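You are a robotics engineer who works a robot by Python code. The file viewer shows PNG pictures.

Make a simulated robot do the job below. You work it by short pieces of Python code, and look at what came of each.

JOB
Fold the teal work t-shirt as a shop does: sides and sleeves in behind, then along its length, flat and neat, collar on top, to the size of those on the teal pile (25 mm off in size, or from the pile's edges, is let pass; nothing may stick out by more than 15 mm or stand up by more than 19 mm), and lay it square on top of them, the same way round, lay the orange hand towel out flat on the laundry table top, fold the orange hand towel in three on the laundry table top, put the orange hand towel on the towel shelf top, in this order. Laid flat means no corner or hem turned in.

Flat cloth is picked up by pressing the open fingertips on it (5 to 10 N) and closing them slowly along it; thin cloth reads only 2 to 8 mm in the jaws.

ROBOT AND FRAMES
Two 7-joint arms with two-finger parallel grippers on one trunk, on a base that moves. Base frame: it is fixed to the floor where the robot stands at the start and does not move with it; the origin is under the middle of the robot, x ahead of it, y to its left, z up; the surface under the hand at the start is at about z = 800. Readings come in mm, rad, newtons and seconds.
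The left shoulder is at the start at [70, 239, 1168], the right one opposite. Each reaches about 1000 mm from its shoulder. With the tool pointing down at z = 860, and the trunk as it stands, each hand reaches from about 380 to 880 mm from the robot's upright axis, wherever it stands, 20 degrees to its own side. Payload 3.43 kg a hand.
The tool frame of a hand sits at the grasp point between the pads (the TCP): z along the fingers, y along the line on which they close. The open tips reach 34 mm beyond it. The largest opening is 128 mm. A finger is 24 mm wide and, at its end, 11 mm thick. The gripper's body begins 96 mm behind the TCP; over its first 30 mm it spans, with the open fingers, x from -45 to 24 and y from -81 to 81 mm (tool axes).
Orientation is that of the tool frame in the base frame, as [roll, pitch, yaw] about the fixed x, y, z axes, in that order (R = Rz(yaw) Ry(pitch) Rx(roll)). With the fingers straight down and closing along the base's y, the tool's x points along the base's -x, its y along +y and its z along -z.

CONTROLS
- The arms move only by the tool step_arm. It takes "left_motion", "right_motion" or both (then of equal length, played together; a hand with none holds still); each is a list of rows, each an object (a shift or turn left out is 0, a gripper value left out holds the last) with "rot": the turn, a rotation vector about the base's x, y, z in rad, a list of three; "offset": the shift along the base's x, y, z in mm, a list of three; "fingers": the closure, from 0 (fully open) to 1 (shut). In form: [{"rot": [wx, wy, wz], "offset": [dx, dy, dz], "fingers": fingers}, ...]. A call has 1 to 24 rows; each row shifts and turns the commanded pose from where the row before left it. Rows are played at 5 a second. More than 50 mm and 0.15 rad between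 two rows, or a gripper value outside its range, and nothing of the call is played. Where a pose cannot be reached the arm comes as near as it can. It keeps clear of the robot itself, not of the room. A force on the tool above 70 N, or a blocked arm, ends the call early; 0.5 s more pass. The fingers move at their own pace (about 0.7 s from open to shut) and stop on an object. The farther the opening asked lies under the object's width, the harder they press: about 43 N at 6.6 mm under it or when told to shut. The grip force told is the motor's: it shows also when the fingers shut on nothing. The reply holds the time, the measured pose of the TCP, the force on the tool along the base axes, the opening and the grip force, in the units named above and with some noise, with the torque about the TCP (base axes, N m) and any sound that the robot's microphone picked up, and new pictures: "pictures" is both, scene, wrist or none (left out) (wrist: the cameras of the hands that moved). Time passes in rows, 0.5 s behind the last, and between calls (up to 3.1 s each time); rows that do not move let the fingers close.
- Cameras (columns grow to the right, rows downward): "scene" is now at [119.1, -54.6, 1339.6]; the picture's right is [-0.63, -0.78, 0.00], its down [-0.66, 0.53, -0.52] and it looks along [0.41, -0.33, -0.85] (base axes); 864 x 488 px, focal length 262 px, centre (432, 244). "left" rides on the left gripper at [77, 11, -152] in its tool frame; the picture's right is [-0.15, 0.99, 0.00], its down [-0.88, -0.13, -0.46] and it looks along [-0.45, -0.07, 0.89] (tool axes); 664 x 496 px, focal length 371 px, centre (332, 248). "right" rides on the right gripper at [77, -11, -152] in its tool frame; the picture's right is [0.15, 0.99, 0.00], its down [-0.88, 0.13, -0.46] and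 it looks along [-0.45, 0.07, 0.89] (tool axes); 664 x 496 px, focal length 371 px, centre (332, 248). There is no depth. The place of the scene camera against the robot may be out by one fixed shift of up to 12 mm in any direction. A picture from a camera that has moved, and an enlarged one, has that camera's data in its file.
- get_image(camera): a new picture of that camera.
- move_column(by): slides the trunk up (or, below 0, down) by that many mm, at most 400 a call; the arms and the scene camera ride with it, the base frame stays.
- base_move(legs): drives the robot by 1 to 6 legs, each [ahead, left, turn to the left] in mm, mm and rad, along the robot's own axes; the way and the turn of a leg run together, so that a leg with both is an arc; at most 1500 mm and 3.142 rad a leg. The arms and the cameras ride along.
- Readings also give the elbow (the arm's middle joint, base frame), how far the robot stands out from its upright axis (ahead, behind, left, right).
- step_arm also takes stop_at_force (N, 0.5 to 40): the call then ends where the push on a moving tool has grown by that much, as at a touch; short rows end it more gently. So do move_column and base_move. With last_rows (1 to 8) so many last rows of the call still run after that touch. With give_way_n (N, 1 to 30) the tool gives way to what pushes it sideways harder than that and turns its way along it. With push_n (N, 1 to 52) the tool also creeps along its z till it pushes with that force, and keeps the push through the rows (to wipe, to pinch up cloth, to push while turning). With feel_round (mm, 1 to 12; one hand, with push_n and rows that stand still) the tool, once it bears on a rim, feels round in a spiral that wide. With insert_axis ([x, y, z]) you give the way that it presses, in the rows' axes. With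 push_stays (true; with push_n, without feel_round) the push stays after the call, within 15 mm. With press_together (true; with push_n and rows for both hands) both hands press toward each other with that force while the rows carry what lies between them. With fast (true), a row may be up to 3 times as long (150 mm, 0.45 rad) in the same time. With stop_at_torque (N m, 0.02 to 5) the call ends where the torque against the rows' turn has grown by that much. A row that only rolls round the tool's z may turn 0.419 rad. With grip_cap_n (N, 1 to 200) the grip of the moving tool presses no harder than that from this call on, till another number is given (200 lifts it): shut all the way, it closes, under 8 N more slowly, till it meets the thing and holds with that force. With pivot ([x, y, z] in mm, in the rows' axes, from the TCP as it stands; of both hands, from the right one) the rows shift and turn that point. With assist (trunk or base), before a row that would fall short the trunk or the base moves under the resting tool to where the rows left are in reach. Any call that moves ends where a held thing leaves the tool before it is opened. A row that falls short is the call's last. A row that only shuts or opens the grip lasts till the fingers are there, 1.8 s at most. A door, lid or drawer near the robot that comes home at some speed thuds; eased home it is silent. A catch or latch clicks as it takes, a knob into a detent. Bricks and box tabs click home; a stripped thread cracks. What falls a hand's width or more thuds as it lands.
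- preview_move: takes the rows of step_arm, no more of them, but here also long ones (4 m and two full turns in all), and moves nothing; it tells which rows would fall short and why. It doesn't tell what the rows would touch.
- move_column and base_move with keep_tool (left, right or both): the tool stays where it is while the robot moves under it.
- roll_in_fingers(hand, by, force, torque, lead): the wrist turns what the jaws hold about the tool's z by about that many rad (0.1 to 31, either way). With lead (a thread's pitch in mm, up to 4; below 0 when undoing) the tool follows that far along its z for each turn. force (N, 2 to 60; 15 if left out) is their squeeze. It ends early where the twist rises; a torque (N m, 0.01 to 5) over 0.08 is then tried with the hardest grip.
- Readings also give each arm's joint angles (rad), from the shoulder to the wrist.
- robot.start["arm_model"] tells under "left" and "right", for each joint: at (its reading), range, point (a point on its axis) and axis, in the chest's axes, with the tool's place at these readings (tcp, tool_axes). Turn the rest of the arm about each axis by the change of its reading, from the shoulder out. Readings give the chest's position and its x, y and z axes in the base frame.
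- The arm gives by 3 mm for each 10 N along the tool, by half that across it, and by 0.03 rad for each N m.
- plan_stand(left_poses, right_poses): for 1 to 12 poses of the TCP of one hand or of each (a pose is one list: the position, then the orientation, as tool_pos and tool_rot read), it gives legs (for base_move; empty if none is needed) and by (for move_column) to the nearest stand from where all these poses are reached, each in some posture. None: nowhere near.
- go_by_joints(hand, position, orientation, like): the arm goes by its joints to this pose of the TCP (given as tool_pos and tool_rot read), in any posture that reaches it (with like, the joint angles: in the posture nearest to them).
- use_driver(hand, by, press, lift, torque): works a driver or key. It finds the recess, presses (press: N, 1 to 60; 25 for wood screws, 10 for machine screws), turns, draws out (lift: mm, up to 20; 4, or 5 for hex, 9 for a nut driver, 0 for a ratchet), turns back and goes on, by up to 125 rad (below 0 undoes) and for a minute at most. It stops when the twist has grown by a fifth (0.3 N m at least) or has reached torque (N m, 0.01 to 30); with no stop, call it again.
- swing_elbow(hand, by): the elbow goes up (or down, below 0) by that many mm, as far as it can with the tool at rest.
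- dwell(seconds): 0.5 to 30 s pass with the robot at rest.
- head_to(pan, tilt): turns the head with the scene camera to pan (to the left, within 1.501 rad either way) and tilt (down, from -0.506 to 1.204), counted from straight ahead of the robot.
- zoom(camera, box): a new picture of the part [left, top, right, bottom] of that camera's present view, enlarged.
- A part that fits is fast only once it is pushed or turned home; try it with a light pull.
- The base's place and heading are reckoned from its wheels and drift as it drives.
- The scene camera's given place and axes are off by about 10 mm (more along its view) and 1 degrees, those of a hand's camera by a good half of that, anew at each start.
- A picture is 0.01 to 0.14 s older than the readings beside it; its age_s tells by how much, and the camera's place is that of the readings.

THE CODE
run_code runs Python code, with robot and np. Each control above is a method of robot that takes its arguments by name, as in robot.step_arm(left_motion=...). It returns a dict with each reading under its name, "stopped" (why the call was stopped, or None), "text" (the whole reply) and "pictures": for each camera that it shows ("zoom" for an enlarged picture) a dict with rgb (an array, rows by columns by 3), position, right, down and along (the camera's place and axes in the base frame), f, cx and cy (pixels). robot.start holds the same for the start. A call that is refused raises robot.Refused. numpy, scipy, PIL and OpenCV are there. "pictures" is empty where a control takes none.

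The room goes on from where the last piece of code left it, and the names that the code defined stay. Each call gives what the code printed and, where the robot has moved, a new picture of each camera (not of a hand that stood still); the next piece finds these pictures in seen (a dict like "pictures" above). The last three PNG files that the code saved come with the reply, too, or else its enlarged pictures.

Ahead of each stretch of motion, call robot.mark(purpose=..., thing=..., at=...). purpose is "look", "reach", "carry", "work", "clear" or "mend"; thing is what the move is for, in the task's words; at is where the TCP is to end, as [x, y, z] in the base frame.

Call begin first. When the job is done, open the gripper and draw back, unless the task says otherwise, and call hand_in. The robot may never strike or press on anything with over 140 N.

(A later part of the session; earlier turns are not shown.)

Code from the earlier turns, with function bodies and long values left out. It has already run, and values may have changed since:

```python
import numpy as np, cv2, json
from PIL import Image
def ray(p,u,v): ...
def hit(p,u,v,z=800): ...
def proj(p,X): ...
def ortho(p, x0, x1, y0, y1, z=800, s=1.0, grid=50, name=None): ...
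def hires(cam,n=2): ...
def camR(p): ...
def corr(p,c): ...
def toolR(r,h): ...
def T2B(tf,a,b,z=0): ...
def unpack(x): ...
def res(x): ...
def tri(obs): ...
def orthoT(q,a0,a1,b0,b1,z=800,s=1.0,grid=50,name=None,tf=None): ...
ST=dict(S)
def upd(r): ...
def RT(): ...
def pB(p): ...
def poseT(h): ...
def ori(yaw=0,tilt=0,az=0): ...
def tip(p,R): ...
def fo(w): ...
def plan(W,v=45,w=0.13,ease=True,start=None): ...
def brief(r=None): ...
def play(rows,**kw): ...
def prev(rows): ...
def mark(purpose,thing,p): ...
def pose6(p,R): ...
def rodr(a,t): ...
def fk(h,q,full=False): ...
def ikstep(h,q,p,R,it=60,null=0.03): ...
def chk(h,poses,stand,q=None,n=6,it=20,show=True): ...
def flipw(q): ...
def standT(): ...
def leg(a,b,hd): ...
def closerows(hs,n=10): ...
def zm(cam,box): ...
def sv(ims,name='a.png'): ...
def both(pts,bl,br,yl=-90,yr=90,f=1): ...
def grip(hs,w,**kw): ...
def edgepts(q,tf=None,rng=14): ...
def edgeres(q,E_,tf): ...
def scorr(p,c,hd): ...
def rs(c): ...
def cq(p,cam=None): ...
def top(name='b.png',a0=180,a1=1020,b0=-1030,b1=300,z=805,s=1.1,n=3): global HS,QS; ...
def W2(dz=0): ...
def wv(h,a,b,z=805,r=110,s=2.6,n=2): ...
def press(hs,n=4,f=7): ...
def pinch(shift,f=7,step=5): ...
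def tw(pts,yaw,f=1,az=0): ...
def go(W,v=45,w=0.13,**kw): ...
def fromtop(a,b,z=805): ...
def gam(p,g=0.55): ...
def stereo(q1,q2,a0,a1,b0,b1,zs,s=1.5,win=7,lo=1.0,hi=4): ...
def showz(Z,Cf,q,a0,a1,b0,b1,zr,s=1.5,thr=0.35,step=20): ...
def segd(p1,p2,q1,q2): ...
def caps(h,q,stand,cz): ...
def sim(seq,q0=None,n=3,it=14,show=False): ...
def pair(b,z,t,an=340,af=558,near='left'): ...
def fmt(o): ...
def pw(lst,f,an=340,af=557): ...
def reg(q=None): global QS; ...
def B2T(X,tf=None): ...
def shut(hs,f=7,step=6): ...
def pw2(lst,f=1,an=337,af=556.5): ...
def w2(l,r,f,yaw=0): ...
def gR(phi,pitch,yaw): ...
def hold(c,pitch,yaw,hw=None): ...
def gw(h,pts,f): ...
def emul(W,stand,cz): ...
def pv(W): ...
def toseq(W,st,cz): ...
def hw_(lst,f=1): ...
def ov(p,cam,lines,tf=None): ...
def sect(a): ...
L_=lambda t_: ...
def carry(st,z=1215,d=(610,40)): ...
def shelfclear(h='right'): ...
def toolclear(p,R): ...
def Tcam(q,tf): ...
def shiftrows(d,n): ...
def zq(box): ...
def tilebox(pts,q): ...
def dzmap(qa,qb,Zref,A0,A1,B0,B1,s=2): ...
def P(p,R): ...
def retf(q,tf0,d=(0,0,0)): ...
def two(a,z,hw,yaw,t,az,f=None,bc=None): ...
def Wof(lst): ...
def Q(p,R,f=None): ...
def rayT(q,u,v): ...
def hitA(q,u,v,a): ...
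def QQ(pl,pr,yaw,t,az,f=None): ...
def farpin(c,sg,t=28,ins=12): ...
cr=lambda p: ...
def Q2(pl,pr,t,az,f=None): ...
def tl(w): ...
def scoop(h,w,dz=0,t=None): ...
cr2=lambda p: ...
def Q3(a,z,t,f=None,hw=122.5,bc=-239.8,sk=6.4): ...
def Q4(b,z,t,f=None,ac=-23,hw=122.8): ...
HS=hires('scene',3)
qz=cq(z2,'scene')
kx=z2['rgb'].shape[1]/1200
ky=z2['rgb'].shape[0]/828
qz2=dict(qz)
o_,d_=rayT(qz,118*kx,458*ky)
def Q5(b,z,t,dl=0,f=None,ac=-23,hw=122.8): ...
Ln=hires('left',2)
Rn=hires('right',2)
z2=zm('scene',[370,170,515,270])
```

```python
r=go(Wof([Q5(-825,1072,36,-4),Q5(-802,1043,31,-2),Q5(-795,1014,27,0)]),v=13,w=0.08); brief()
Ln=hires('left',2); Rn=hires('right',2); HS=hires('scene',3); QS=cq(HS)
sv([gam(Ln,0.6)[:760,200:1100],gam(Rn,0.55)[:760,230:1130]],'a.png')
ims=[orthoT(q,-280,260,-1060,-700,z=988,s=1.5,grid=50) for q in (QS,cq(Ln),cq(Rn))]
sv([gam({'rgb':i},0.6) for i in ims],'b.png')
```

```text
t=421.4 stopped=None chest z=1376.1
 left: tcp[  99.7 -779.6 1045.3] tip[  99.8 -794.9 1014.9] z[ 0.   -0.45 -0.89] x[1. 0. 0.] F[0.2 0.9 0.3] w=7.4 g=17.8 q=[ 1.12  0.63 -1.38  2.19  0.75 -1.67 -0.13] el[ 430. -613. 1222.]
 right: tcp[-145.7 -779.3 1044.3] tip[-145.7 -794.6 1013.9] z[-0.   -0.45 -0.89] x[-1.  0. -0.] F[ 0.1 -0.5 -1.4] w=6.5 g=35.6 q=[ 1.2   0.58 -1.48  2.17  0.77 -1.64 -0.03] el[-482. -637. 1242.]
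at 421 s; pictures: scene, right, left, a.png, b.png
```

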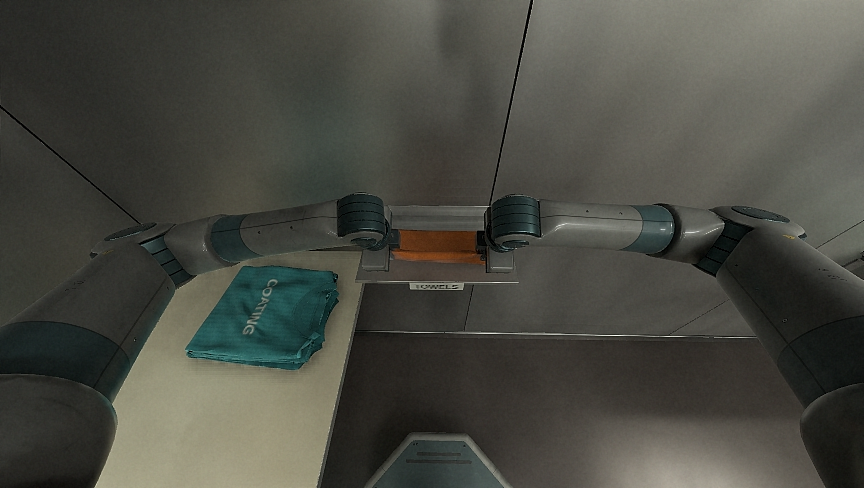

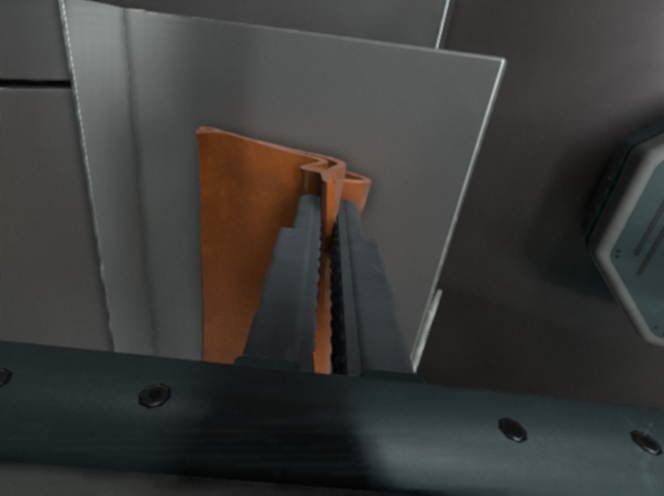

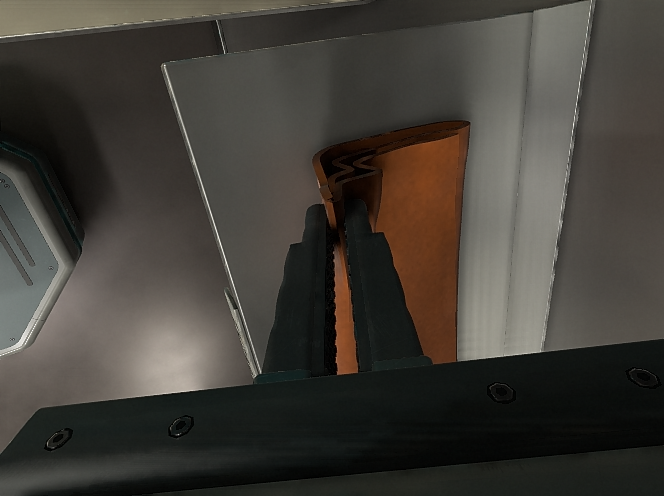

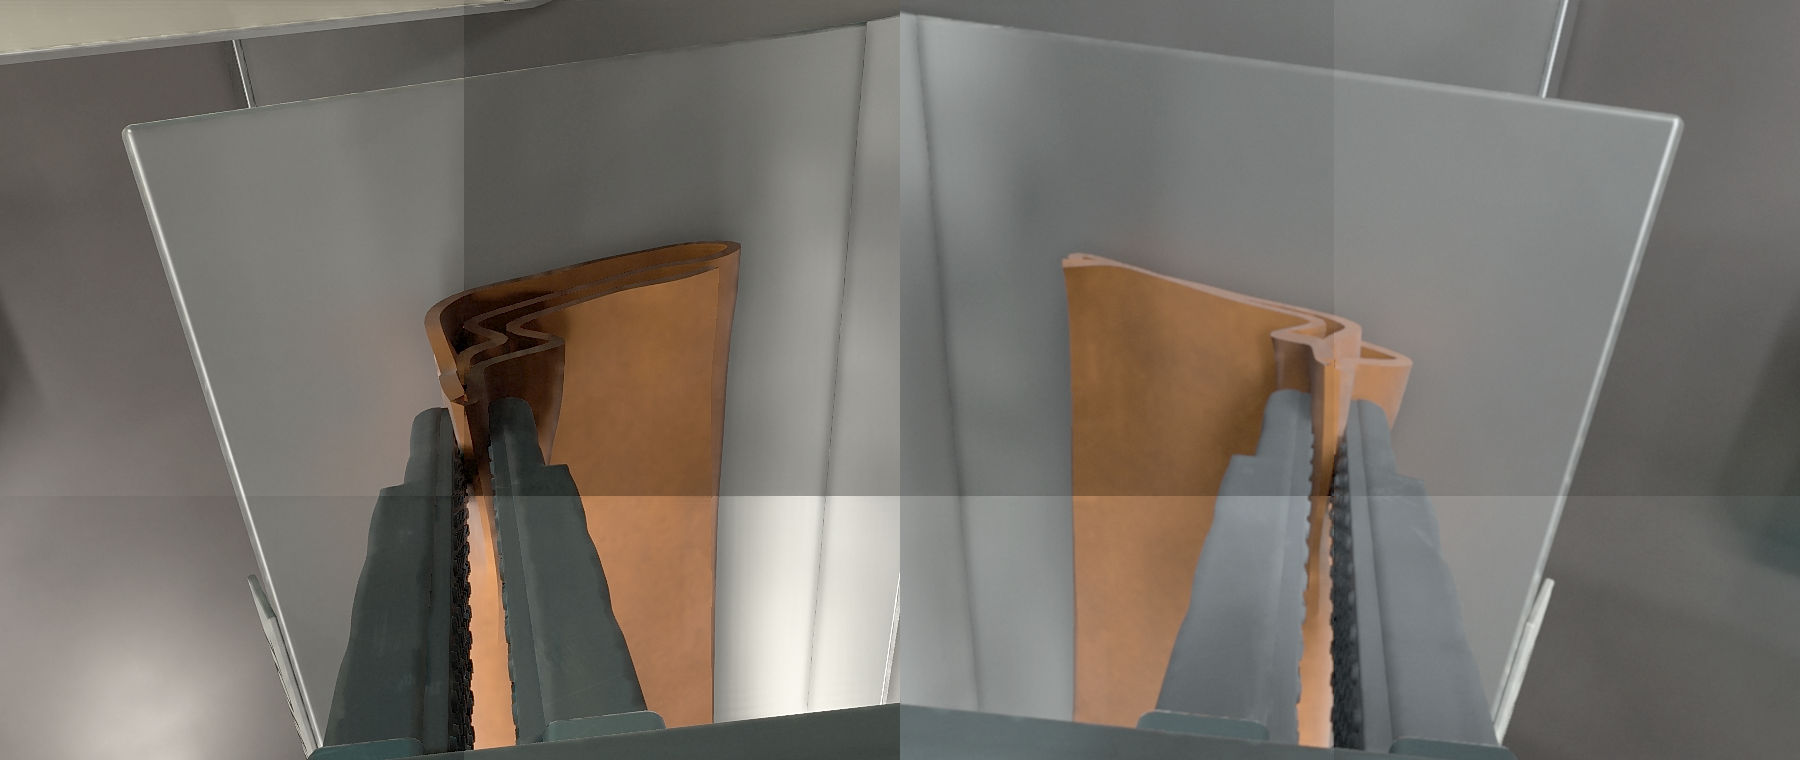

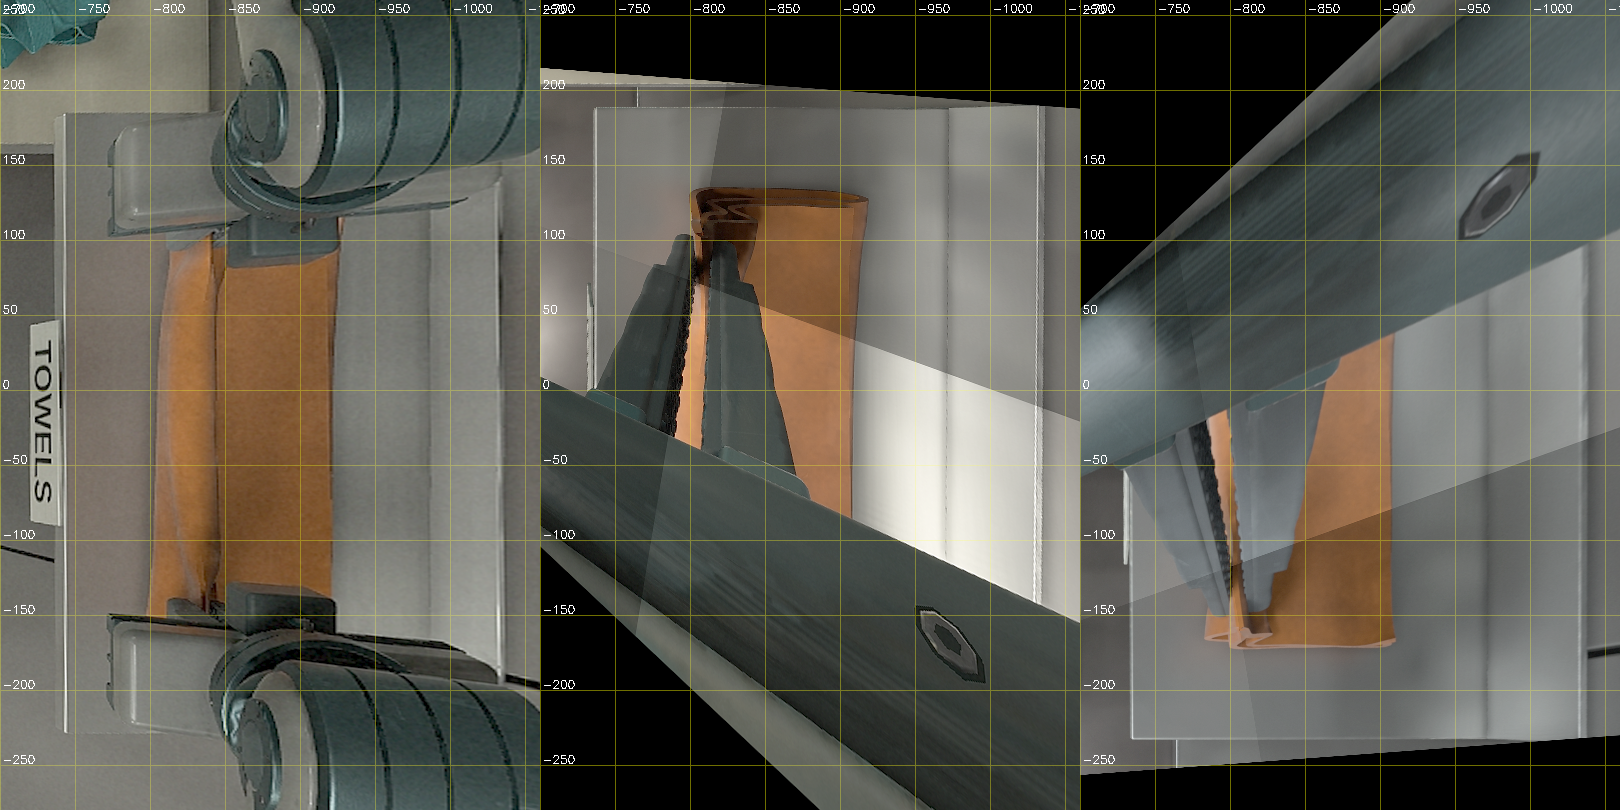

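```python
r=go(Wof([Q5(-778,1010,28),Q5(-764,998,29)]),v=9,w=0.08); brief()
Ln=hires('left',2); Rn=hires('right',2); HS=hires('scene',3); QS=cq(HS)
sv([gam(Ln,0.6)[:760,200:1100],gam(Rn,0.55)[:760,230:1130]],'a.png')
ims=[orthoT(q,-280,260,-1060,-700,z=990,s=1.5,grid=50) for q in (QS,cq(Ln),cq(Rn))]
sv([gam({'rgb':i},0.6) for i in ims],'b.png')
```

```text
t=422.9 stopped=None chest z=1376.1
 left: tcp[  99.8 -747.5 1028. ] tip[  99.9 -763.9  998.2] z[ 0.   -0.48 -0.88] x[1. 0. 0.] F[ 0.1 -0.1  0.4] w=7.4 g=18.4 q=[ 1.06  0.64 -1.42  2.28  0.65 -1.7  -0.06] el[ 435. -600. 1204.]
 right: tcp[-146.  -747.8 1028.5] tip[-146.  -764.1  998.7] z[-0.   -0.48 -0.88] x[-1.  0. -0.] F[-0.1 -1.2 -0.5] w=6.5 g=36.1 q=[ 1.15  0.58 -1.52  2.26  0.68 -1.68  0.04] el[-484. -628. 1224.]
at 423 s; pictures: scene, right, left, a.png, b.png
```

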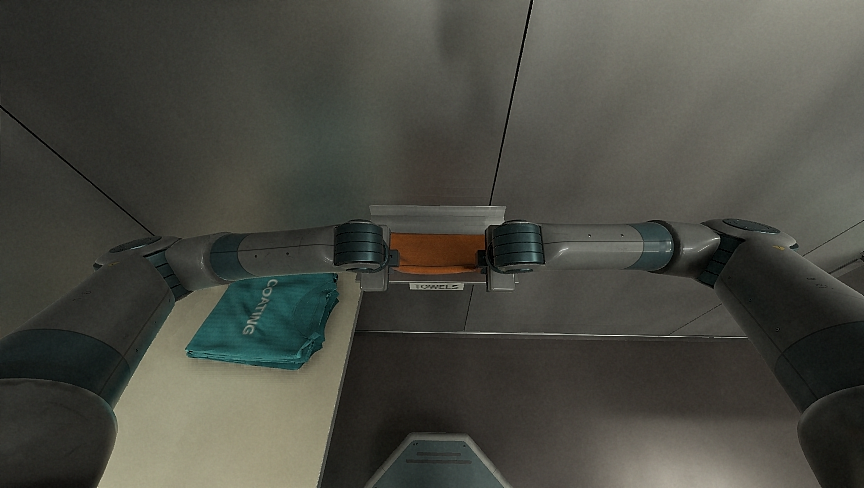

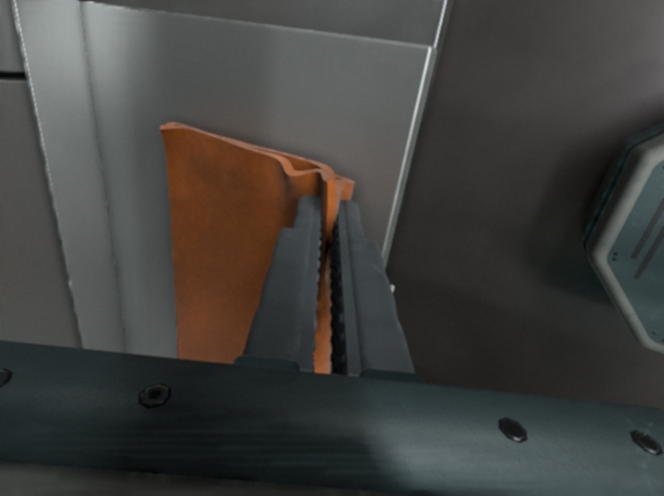

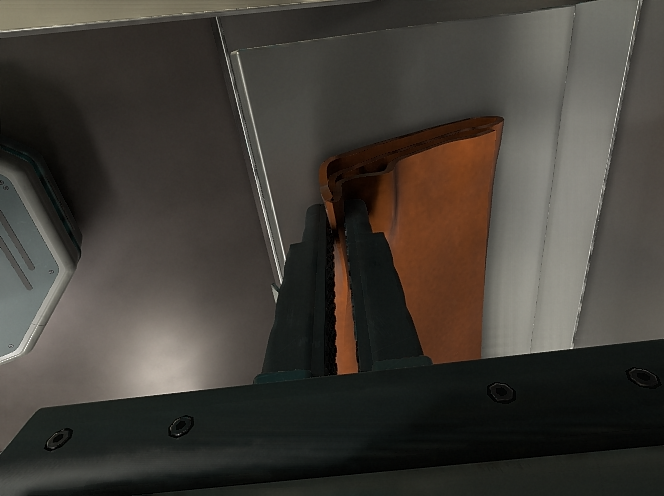

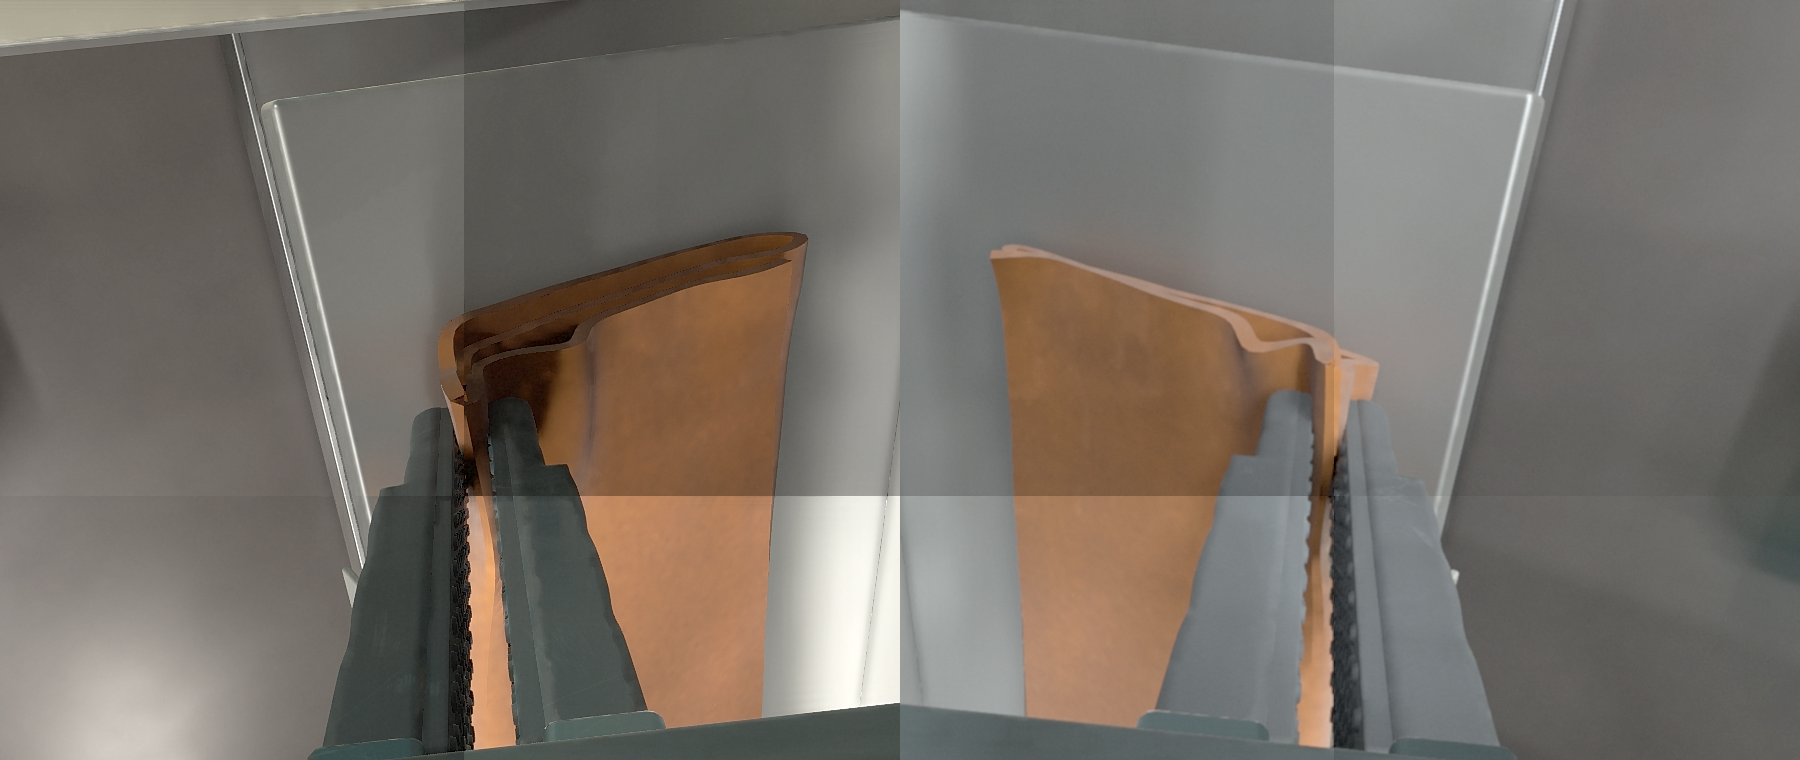

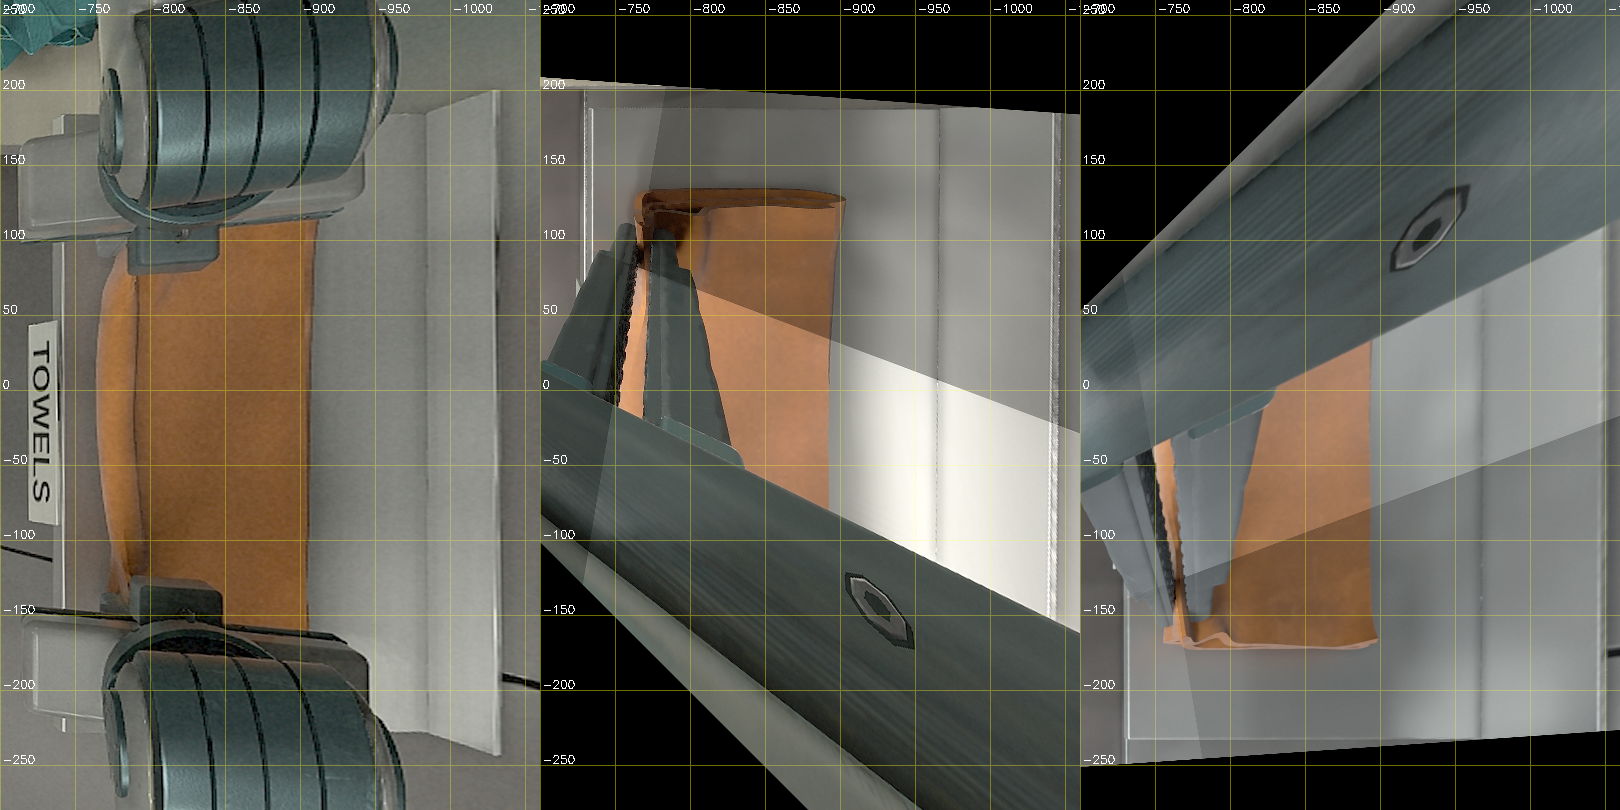

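```python
mark('clear','orange hand towel',Q5(-790,1060,8)['right'][0])
r=go(Wof([Q5(-757,998,24,0,fo(22))]),v=6,w=0.05)
r=go(Wof([Q5(-750,1003,19,0,fo(38)),Q5(-752,1030,15,0,fo(50)),Q5(-785,1060,10,0,fo(64))]),v=14,w=0.08); brief()
Ln=hires('left',2); Rn=hires('right',2); HS=hires('scene',3); QS=cq(HS)
sv([gam(Ln,0.6)[:760,200:1100],gam(Rn,0.55)[:760,230:1130]],'a.png')
ims=[orthoT(q,-280,260,-1060,-700,z=992,s=1.5,grid=50) for q in (QS,cq(Ln),cq(Rn))]
sv([gam({'rgb':i},0.6) for i in ims],'b.png')
z2=zm('scene',[370,200,515,300]); Image.fromarray(gam(z2,0.6)).resize((1200,828),Image.LANCZOS).save('c.png')
```

```text
t=426.7 stopped=None chest z=1375.9
 left: tcp[  99.8 -778.7 1093.1] tip[  99.7 -784.6 1059.6] z[-0.   -0.17 -0.98] x[ 1. -0. -0.] F[0.2 0.4 0.3] w=62.6 g=0.2 q=[ 1.22  0.59 -1.25  2.04  1.18 -1.76 -0.24] el[ 417. -635. 1258.]
 right: tcp[-146.  -779.3 1093.8] tip[-145.9 -785.3 1060.3] z[ 0.   -0.17 -0.98] x[-1. -0. -0.] F[ 0.3 -1.6 -0.9] w=62.6 g=0.1 q=[ 1.3   0.55 -1.36  2.02  1.22 -1.7  -0.16] el[-473. -655. 1282.]
at 427 s; pictures: scene, right, left, a.png, b.png, c.png
```

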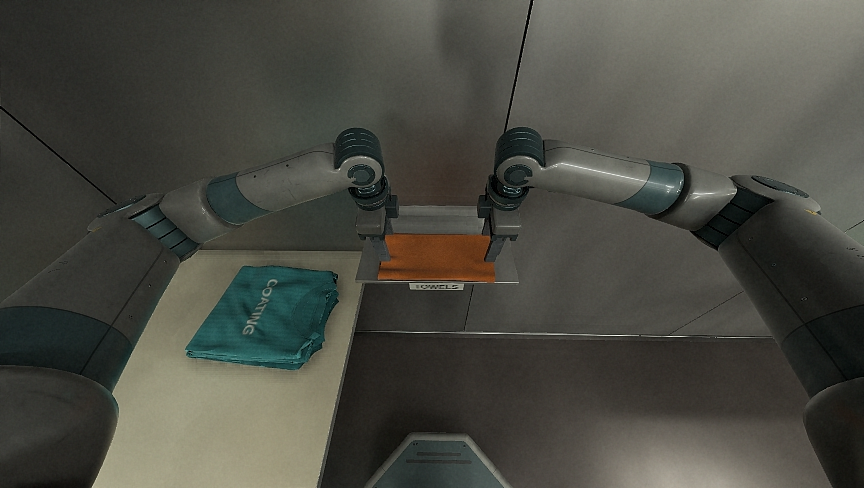

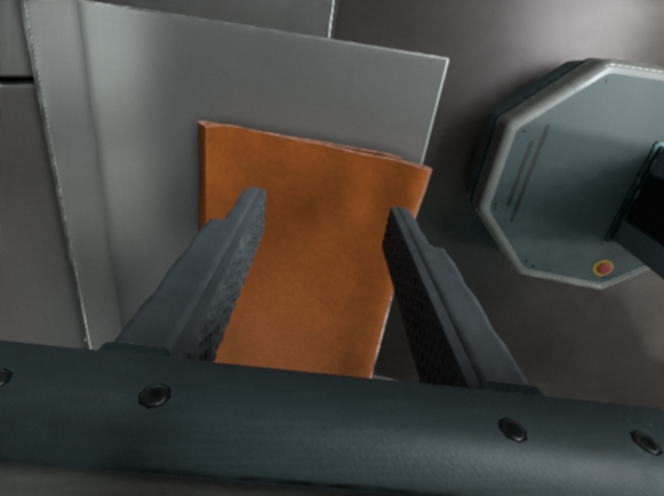

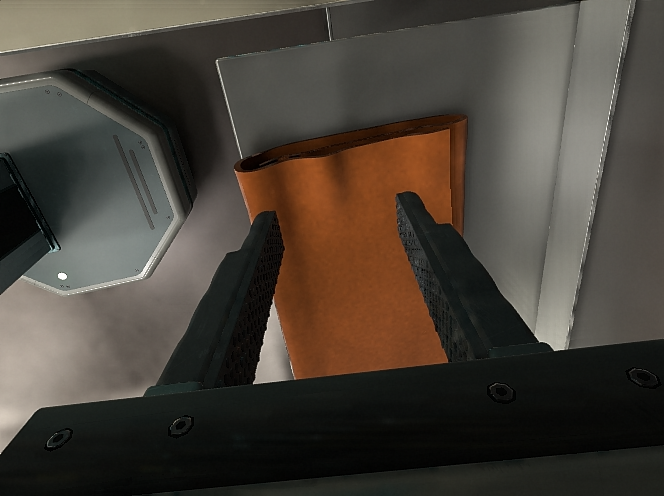

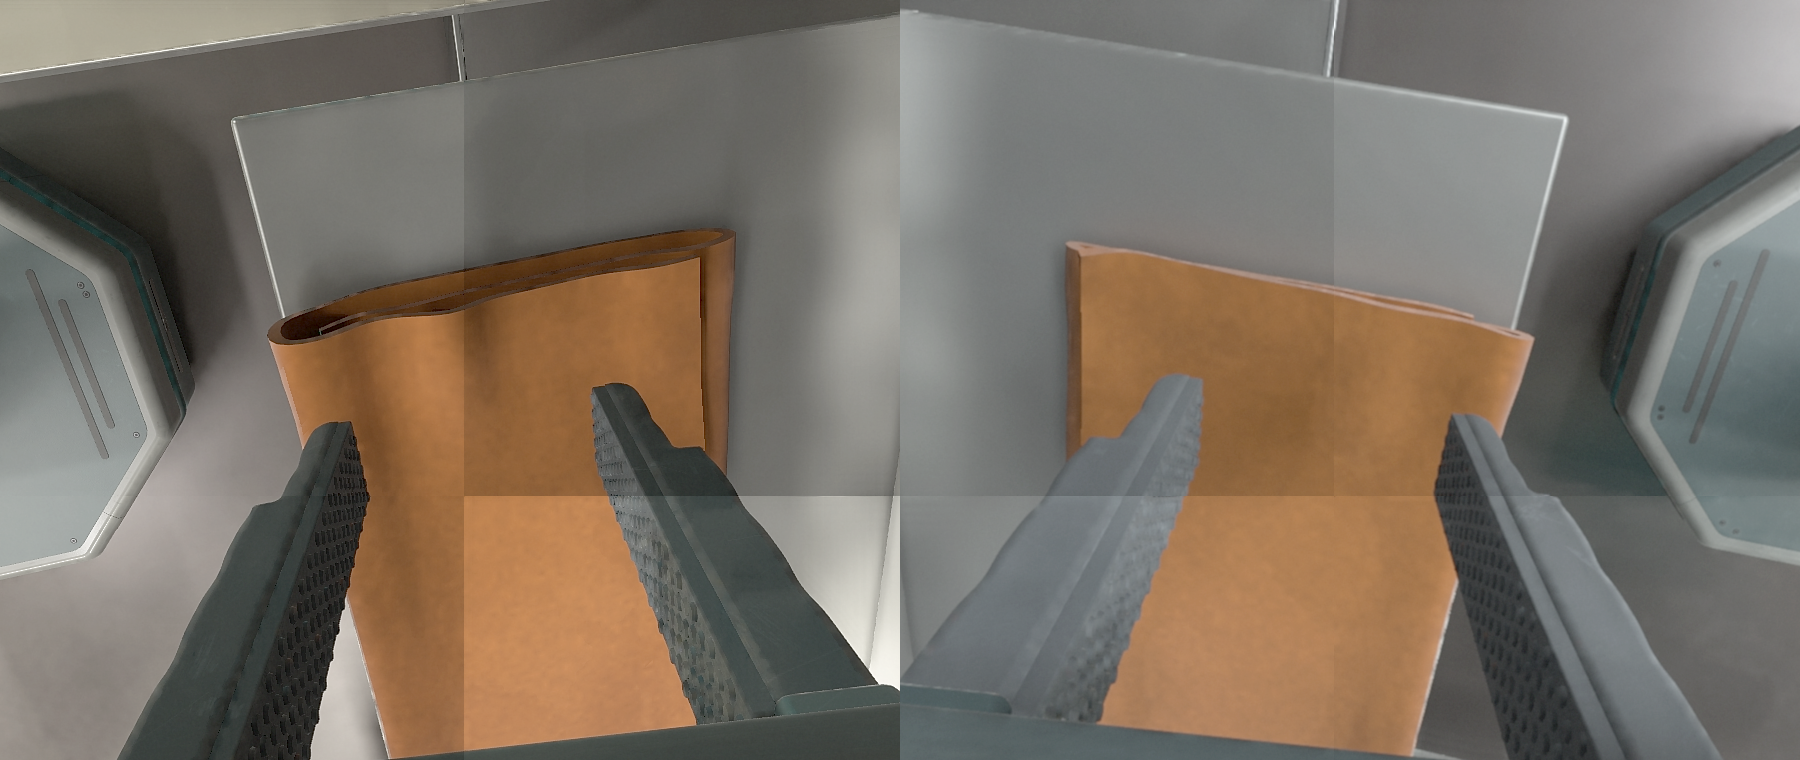

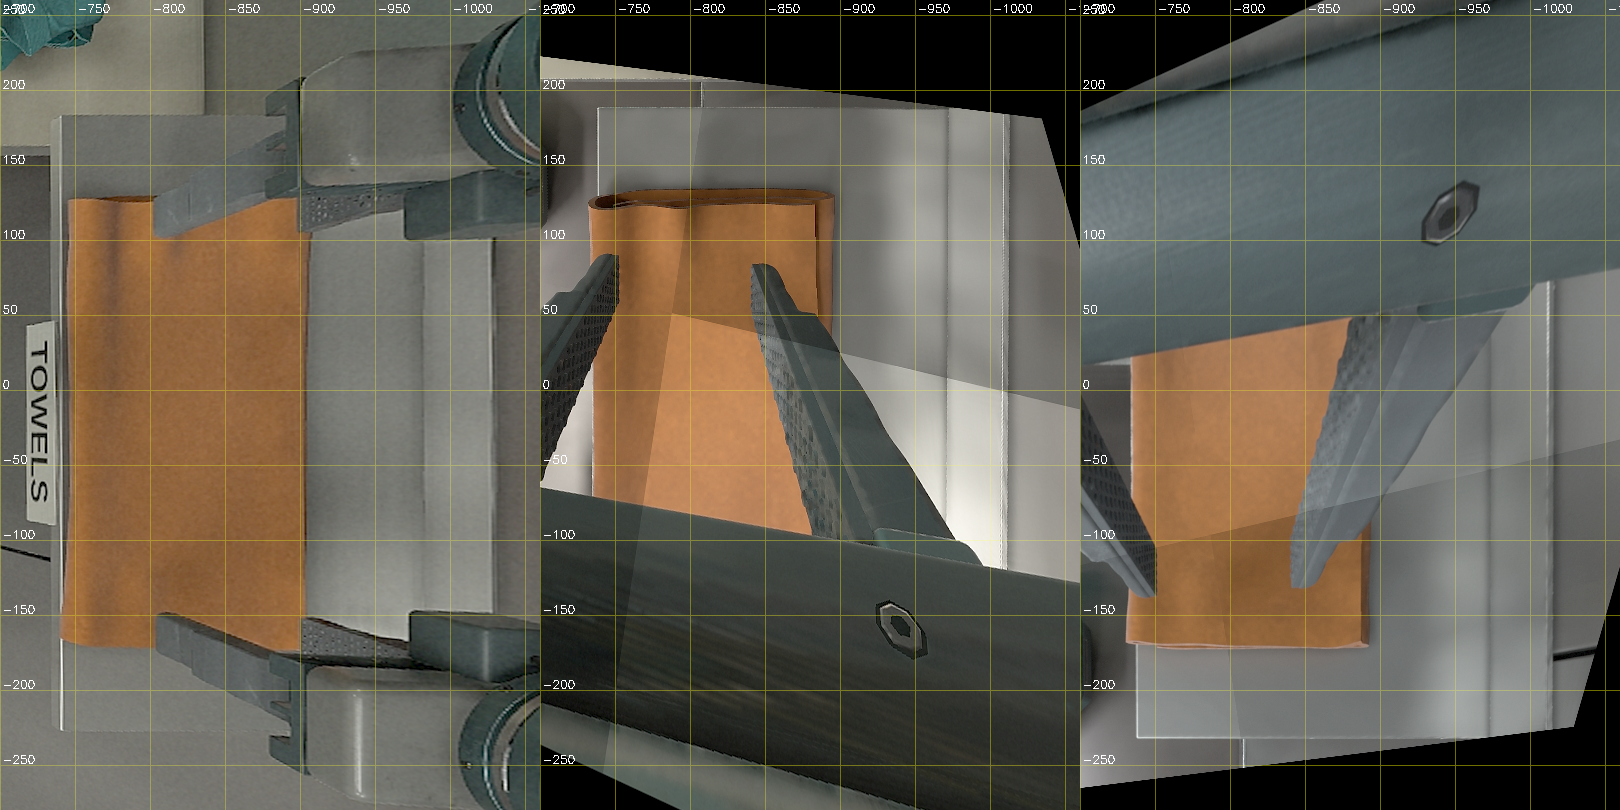

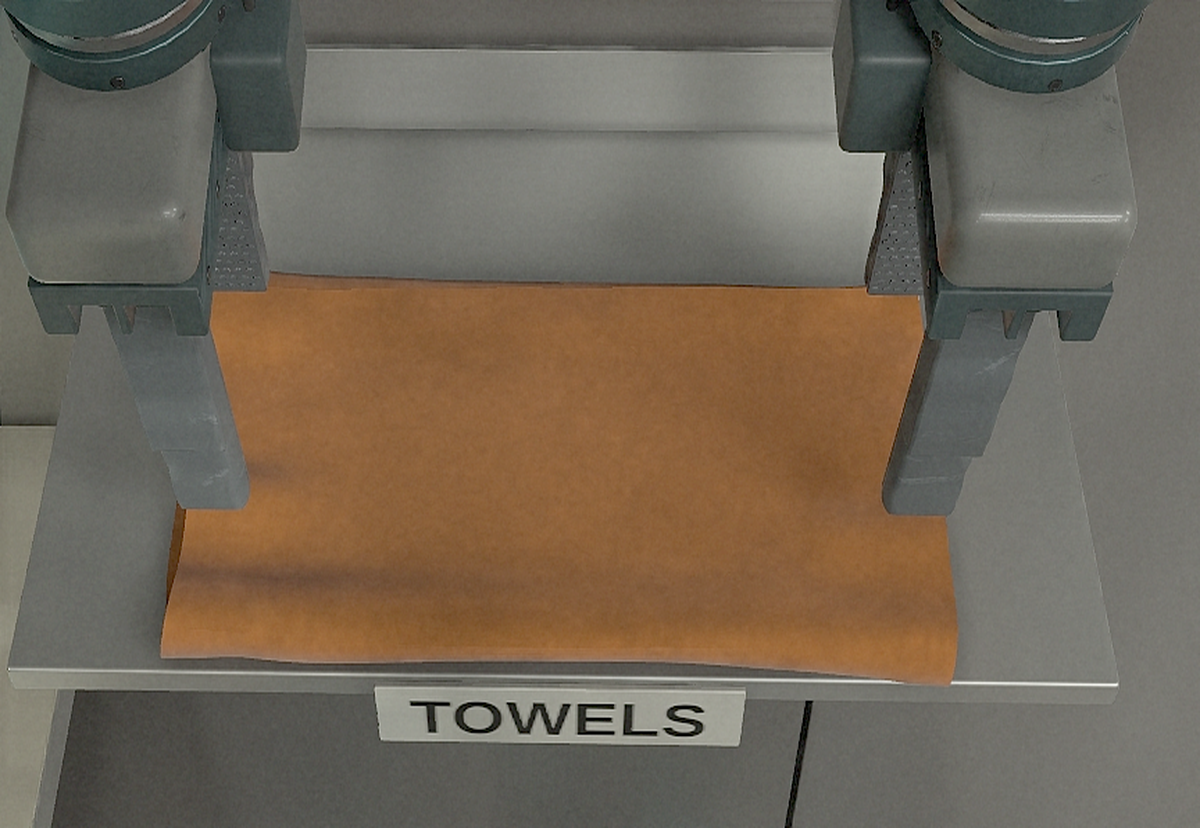

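```python
dn=[Q5(-815,1025,3,0,fo(63),hw=112),Q5(-822,996,0,0,fo(63),hw=110)]
print(fmt(sim(toseq(Wof(dn+[Q5(-864,990,0,0,None,hw=110)]),standT(),ST['chest position'][2]))[0]), pv(Wof(dn+[Q5(-864,990,0,0,None,hw=110)])))
mark('carry','orange hand towel',Q5(-864,990,0,hw=110)['right'][0])
r=go(Wof(dn),v=18)
r=press(['left','right'],n=5,f=5); brief()
```

```text
[(0, 0.56, 'l6', 120), (0, 0.58, 'l6', 116), (0, 0.58, 'l6', 116)] every row is in reach
t=429.6 stopped=None chest z=1376.0
 left: tcp[  87.  -822.4 1026.4] tip[  86.9 -822.5  992.4] z[-0. -0. -1.] x[ 1. -0. -0.] F[-0.3 -0.   3.1] w=62.6 g=0.5 q=[ 1.17  0.49 -1.29  1.7   1.23 -1.7  -0.44] el[ 378. -647. 1233.]
 right: tcp[-132.7 -821.9 1025.1] tip[-132.7 -821.8  991.1] z[ 0.  0. -1.] x[-1.  0.  0.] F[-0.8 -1.2  3.7] w=62.5 g=0.1 q=[ 1.24  0.46 -1.39  1.68  1.28 -1.63 -0.38] el[-434. -665. 1252.]
at 430 s; pictures: scene, right, left
```

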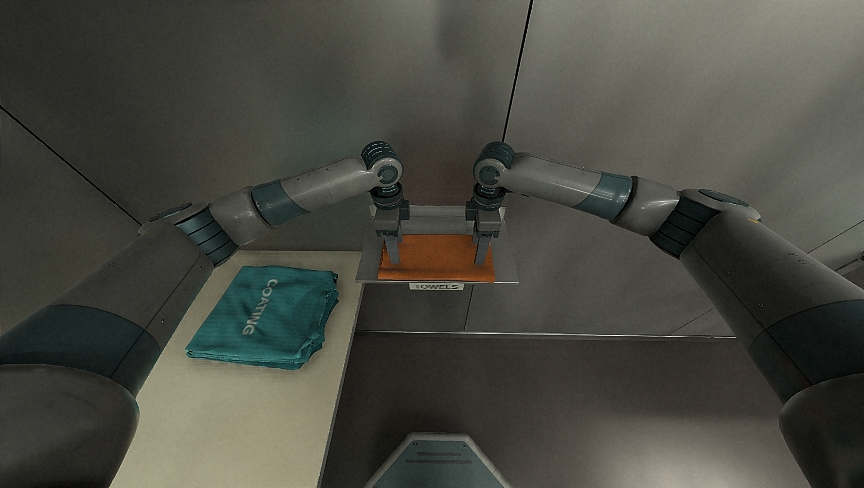

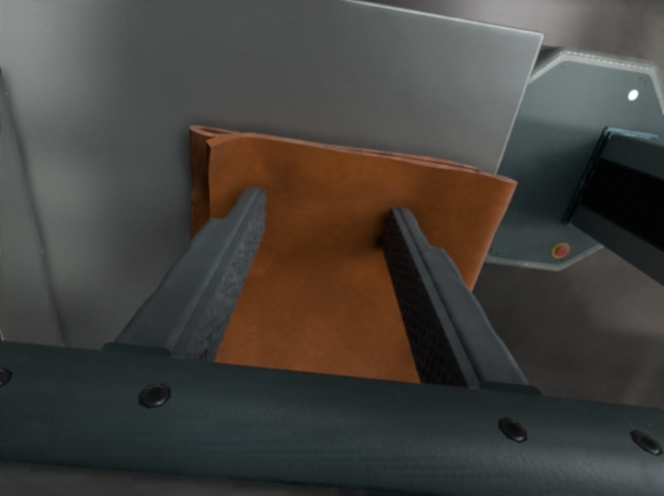

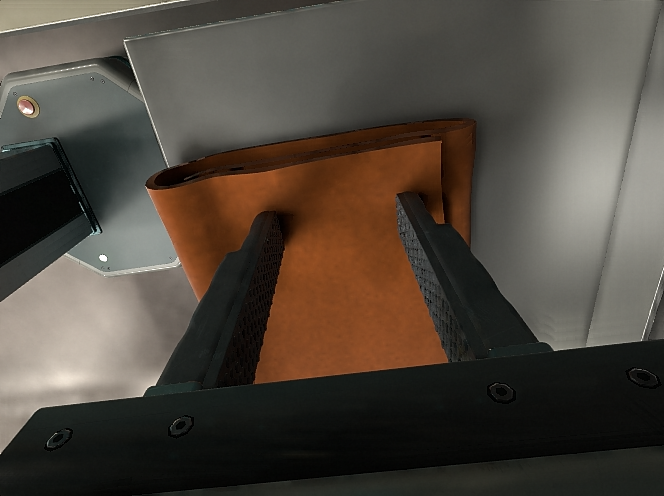

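```python
print(brief() if callable(brief) else '')
```

```text
t=429.6 stopped=None chest z=1376.0
 left: tcp[  87.  -822.4 1026.4] tip[  86.9 -822.5  992.4] z[-0. -0. -1.] x[ 1. -0. -0.] F[-0.3 -0.   3.1] w=62.6 g=0.5 q=[ 1.17  0.49 -1.29  1.7   1.23 -1.7  -0.44] el[ 378. -647. 1233.]
 right: tcp[-132.7 -821.9 1025.1] tip[-132.7 -821.8  991.1] z[ 0.  0. -1.] x[-1.  0.  0.] F[-0.8 -1.2  3.7] w=62.5 g=0.1 q=[ 1.24  0.46 -1.39  1.68  1.28 -1.63 -0.38] el[-434. -665. 1252.]
None
at 430 s; pictures: none, as the robot has not moved
```

```python
mark("carry","orange hand towel",(87,-864,1026))
r=play({h:shiftrows((0,-42,0),7) for h in('left','right')},push_n=5)
brief()
q=zq([350,195,525,300])
try:
    sv(q['rgb'],'shelf_after.png')
except Exception as e:
    print('sv',e)
    from PIL import Image
    Image.fromarray(q['rgb']).save('shelf_after.png')
```

```text
t=431.6 stopped=None chest z=1375.9
 left: tcp[  87.  -863.3 1025.2] tip[  86.9 -863.3  991.2] z[-0. -0. -1.] x[ 1. -0. -0.] F[-0.3  1.3  4.8] w=62.6 g=0.0 q=[ 1.2   0.44 -1.28  1.54  1.23 -1.67 -0.55] el[ 359. -659. 1239.]
 right: tcp[-133.5 -863.4 1024.8] tip[-133.5 -863.3  990.8] z[ 0.  0. -1.] x[-1.  0. -0.] F[1.  0.4 3.9] w=62.5 g=0.0 q=[ 1.26  0.41 -1.38  1.52  1.28 -1.62 -0.49] el[-416. -673. 1257.]
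sv operands could not be broadcast together with remapped shapes [original->remapped]: (3,2)  and requested shape (2,2)
at 432 s; pictures: scene, right, left, shelf_after.png
```

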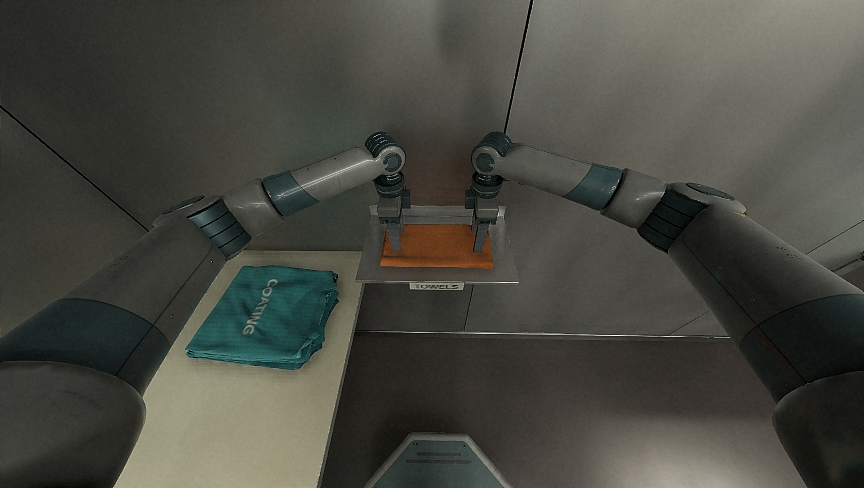

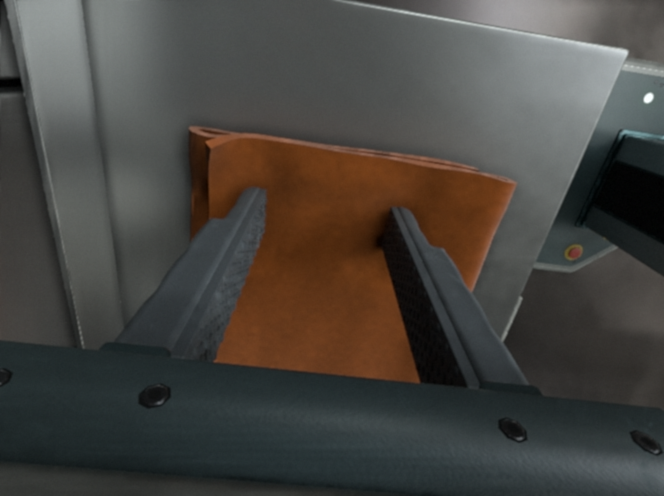

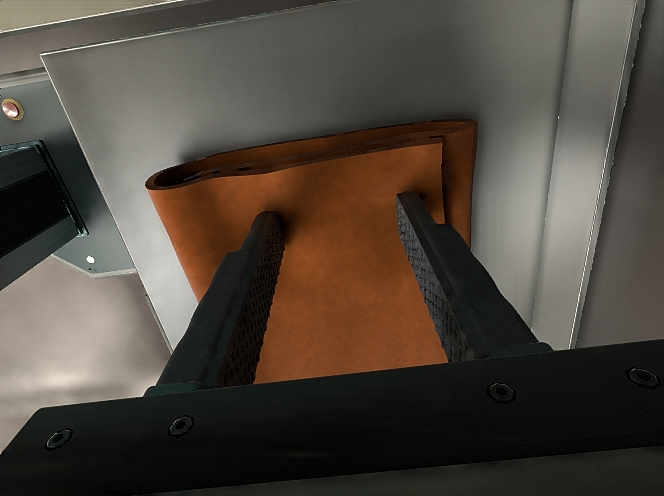

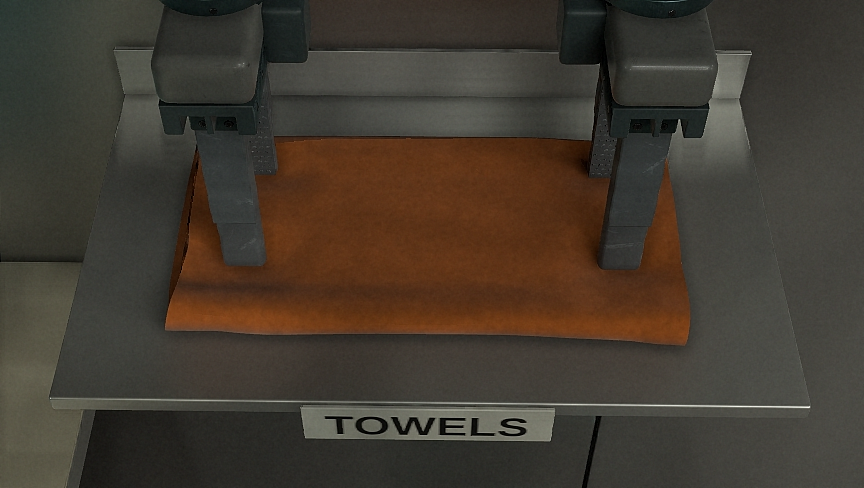

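```python
from PIL import Image
ql=zm('left',[120,90,500,300]); qr=zm('right',[170,100,540,300])
def g2(rgb,g=0.7): return (255*(rgb/255.0)**g).astype(np.uint8)
Image.fromarray(g2(ql['rgb'])).save('l_end.png'); Image.fromarray(g2(qr['rgb'])).save('r_end.png')
print(ql['rgb'].shape,qr['rgb'].shape)
```

```text
(496, 664, 3) (496, 664, 3)
at 432 s; pictures: l_end.png, r_end.png
```

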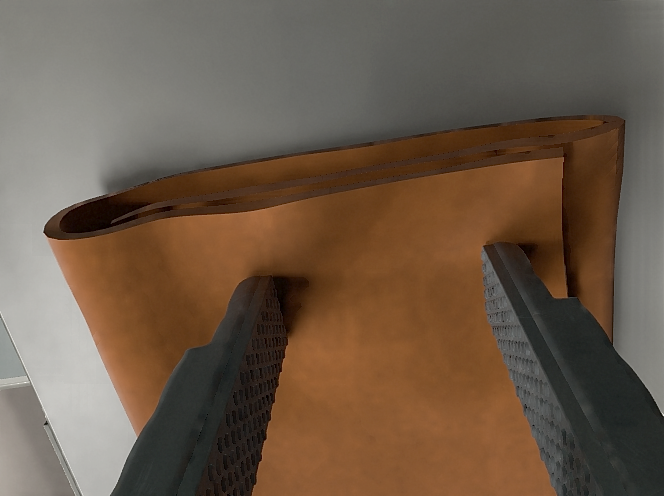

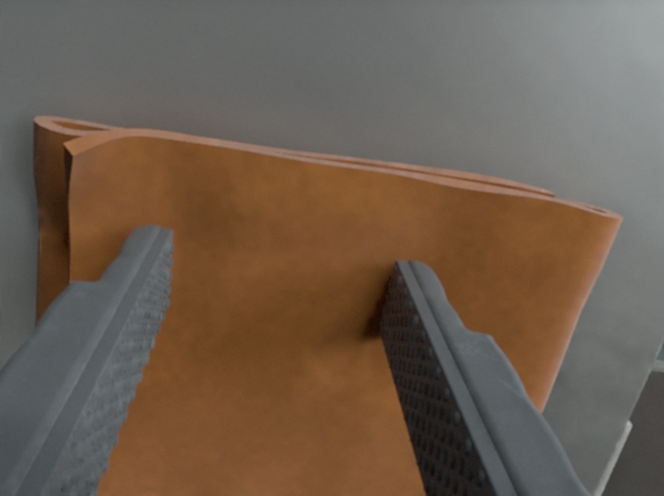

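```python
W=Wof([Q5(-864,1040,0,0,fo(80),hw=110),Q5(-760,1130,15,0,0,hw=150)])
mark("clear","orange hand towel",(127,-760,1163))
r=go(W)
brief()
q=zq([350,195,525,300]); q2=zq([180,260,345,375])
sv([q],'shelf_final.png'); sv([q2],'pile_final.png')
```

```text
t=433.5 stopped=None chest z=1377.3
 left: tcp[ 127.  -753.1 1160.7] tip[ 127.  -761.8 1127.8] z[-0.   -0.26 -0.97] x[ 1.  0. -0.] F[ 0.7 -0.3  0.3] w=127.6 g=0.1 q=[ 1.4   0.7  -1.32  2.21  1.28 -1.74 -0.12] el[ 454. -627. 1327.]
 right: tcp[-172.5 -752.5 1159.9] tip[-172.5 -761.3 1127.1] z[-0.   -0.26 -0.97] x[-1.  0.  0.] F[-0.2 -1.2 -1.2] w=128.0 g=0.1 q=[ 1.43  0.64 -1.36  2.2   1.29 -1.73 -0.06] el[-504. -647. 1334.]
at 434 s; pictures: scene, right, left, shelf_final.png, pile_final.png
```

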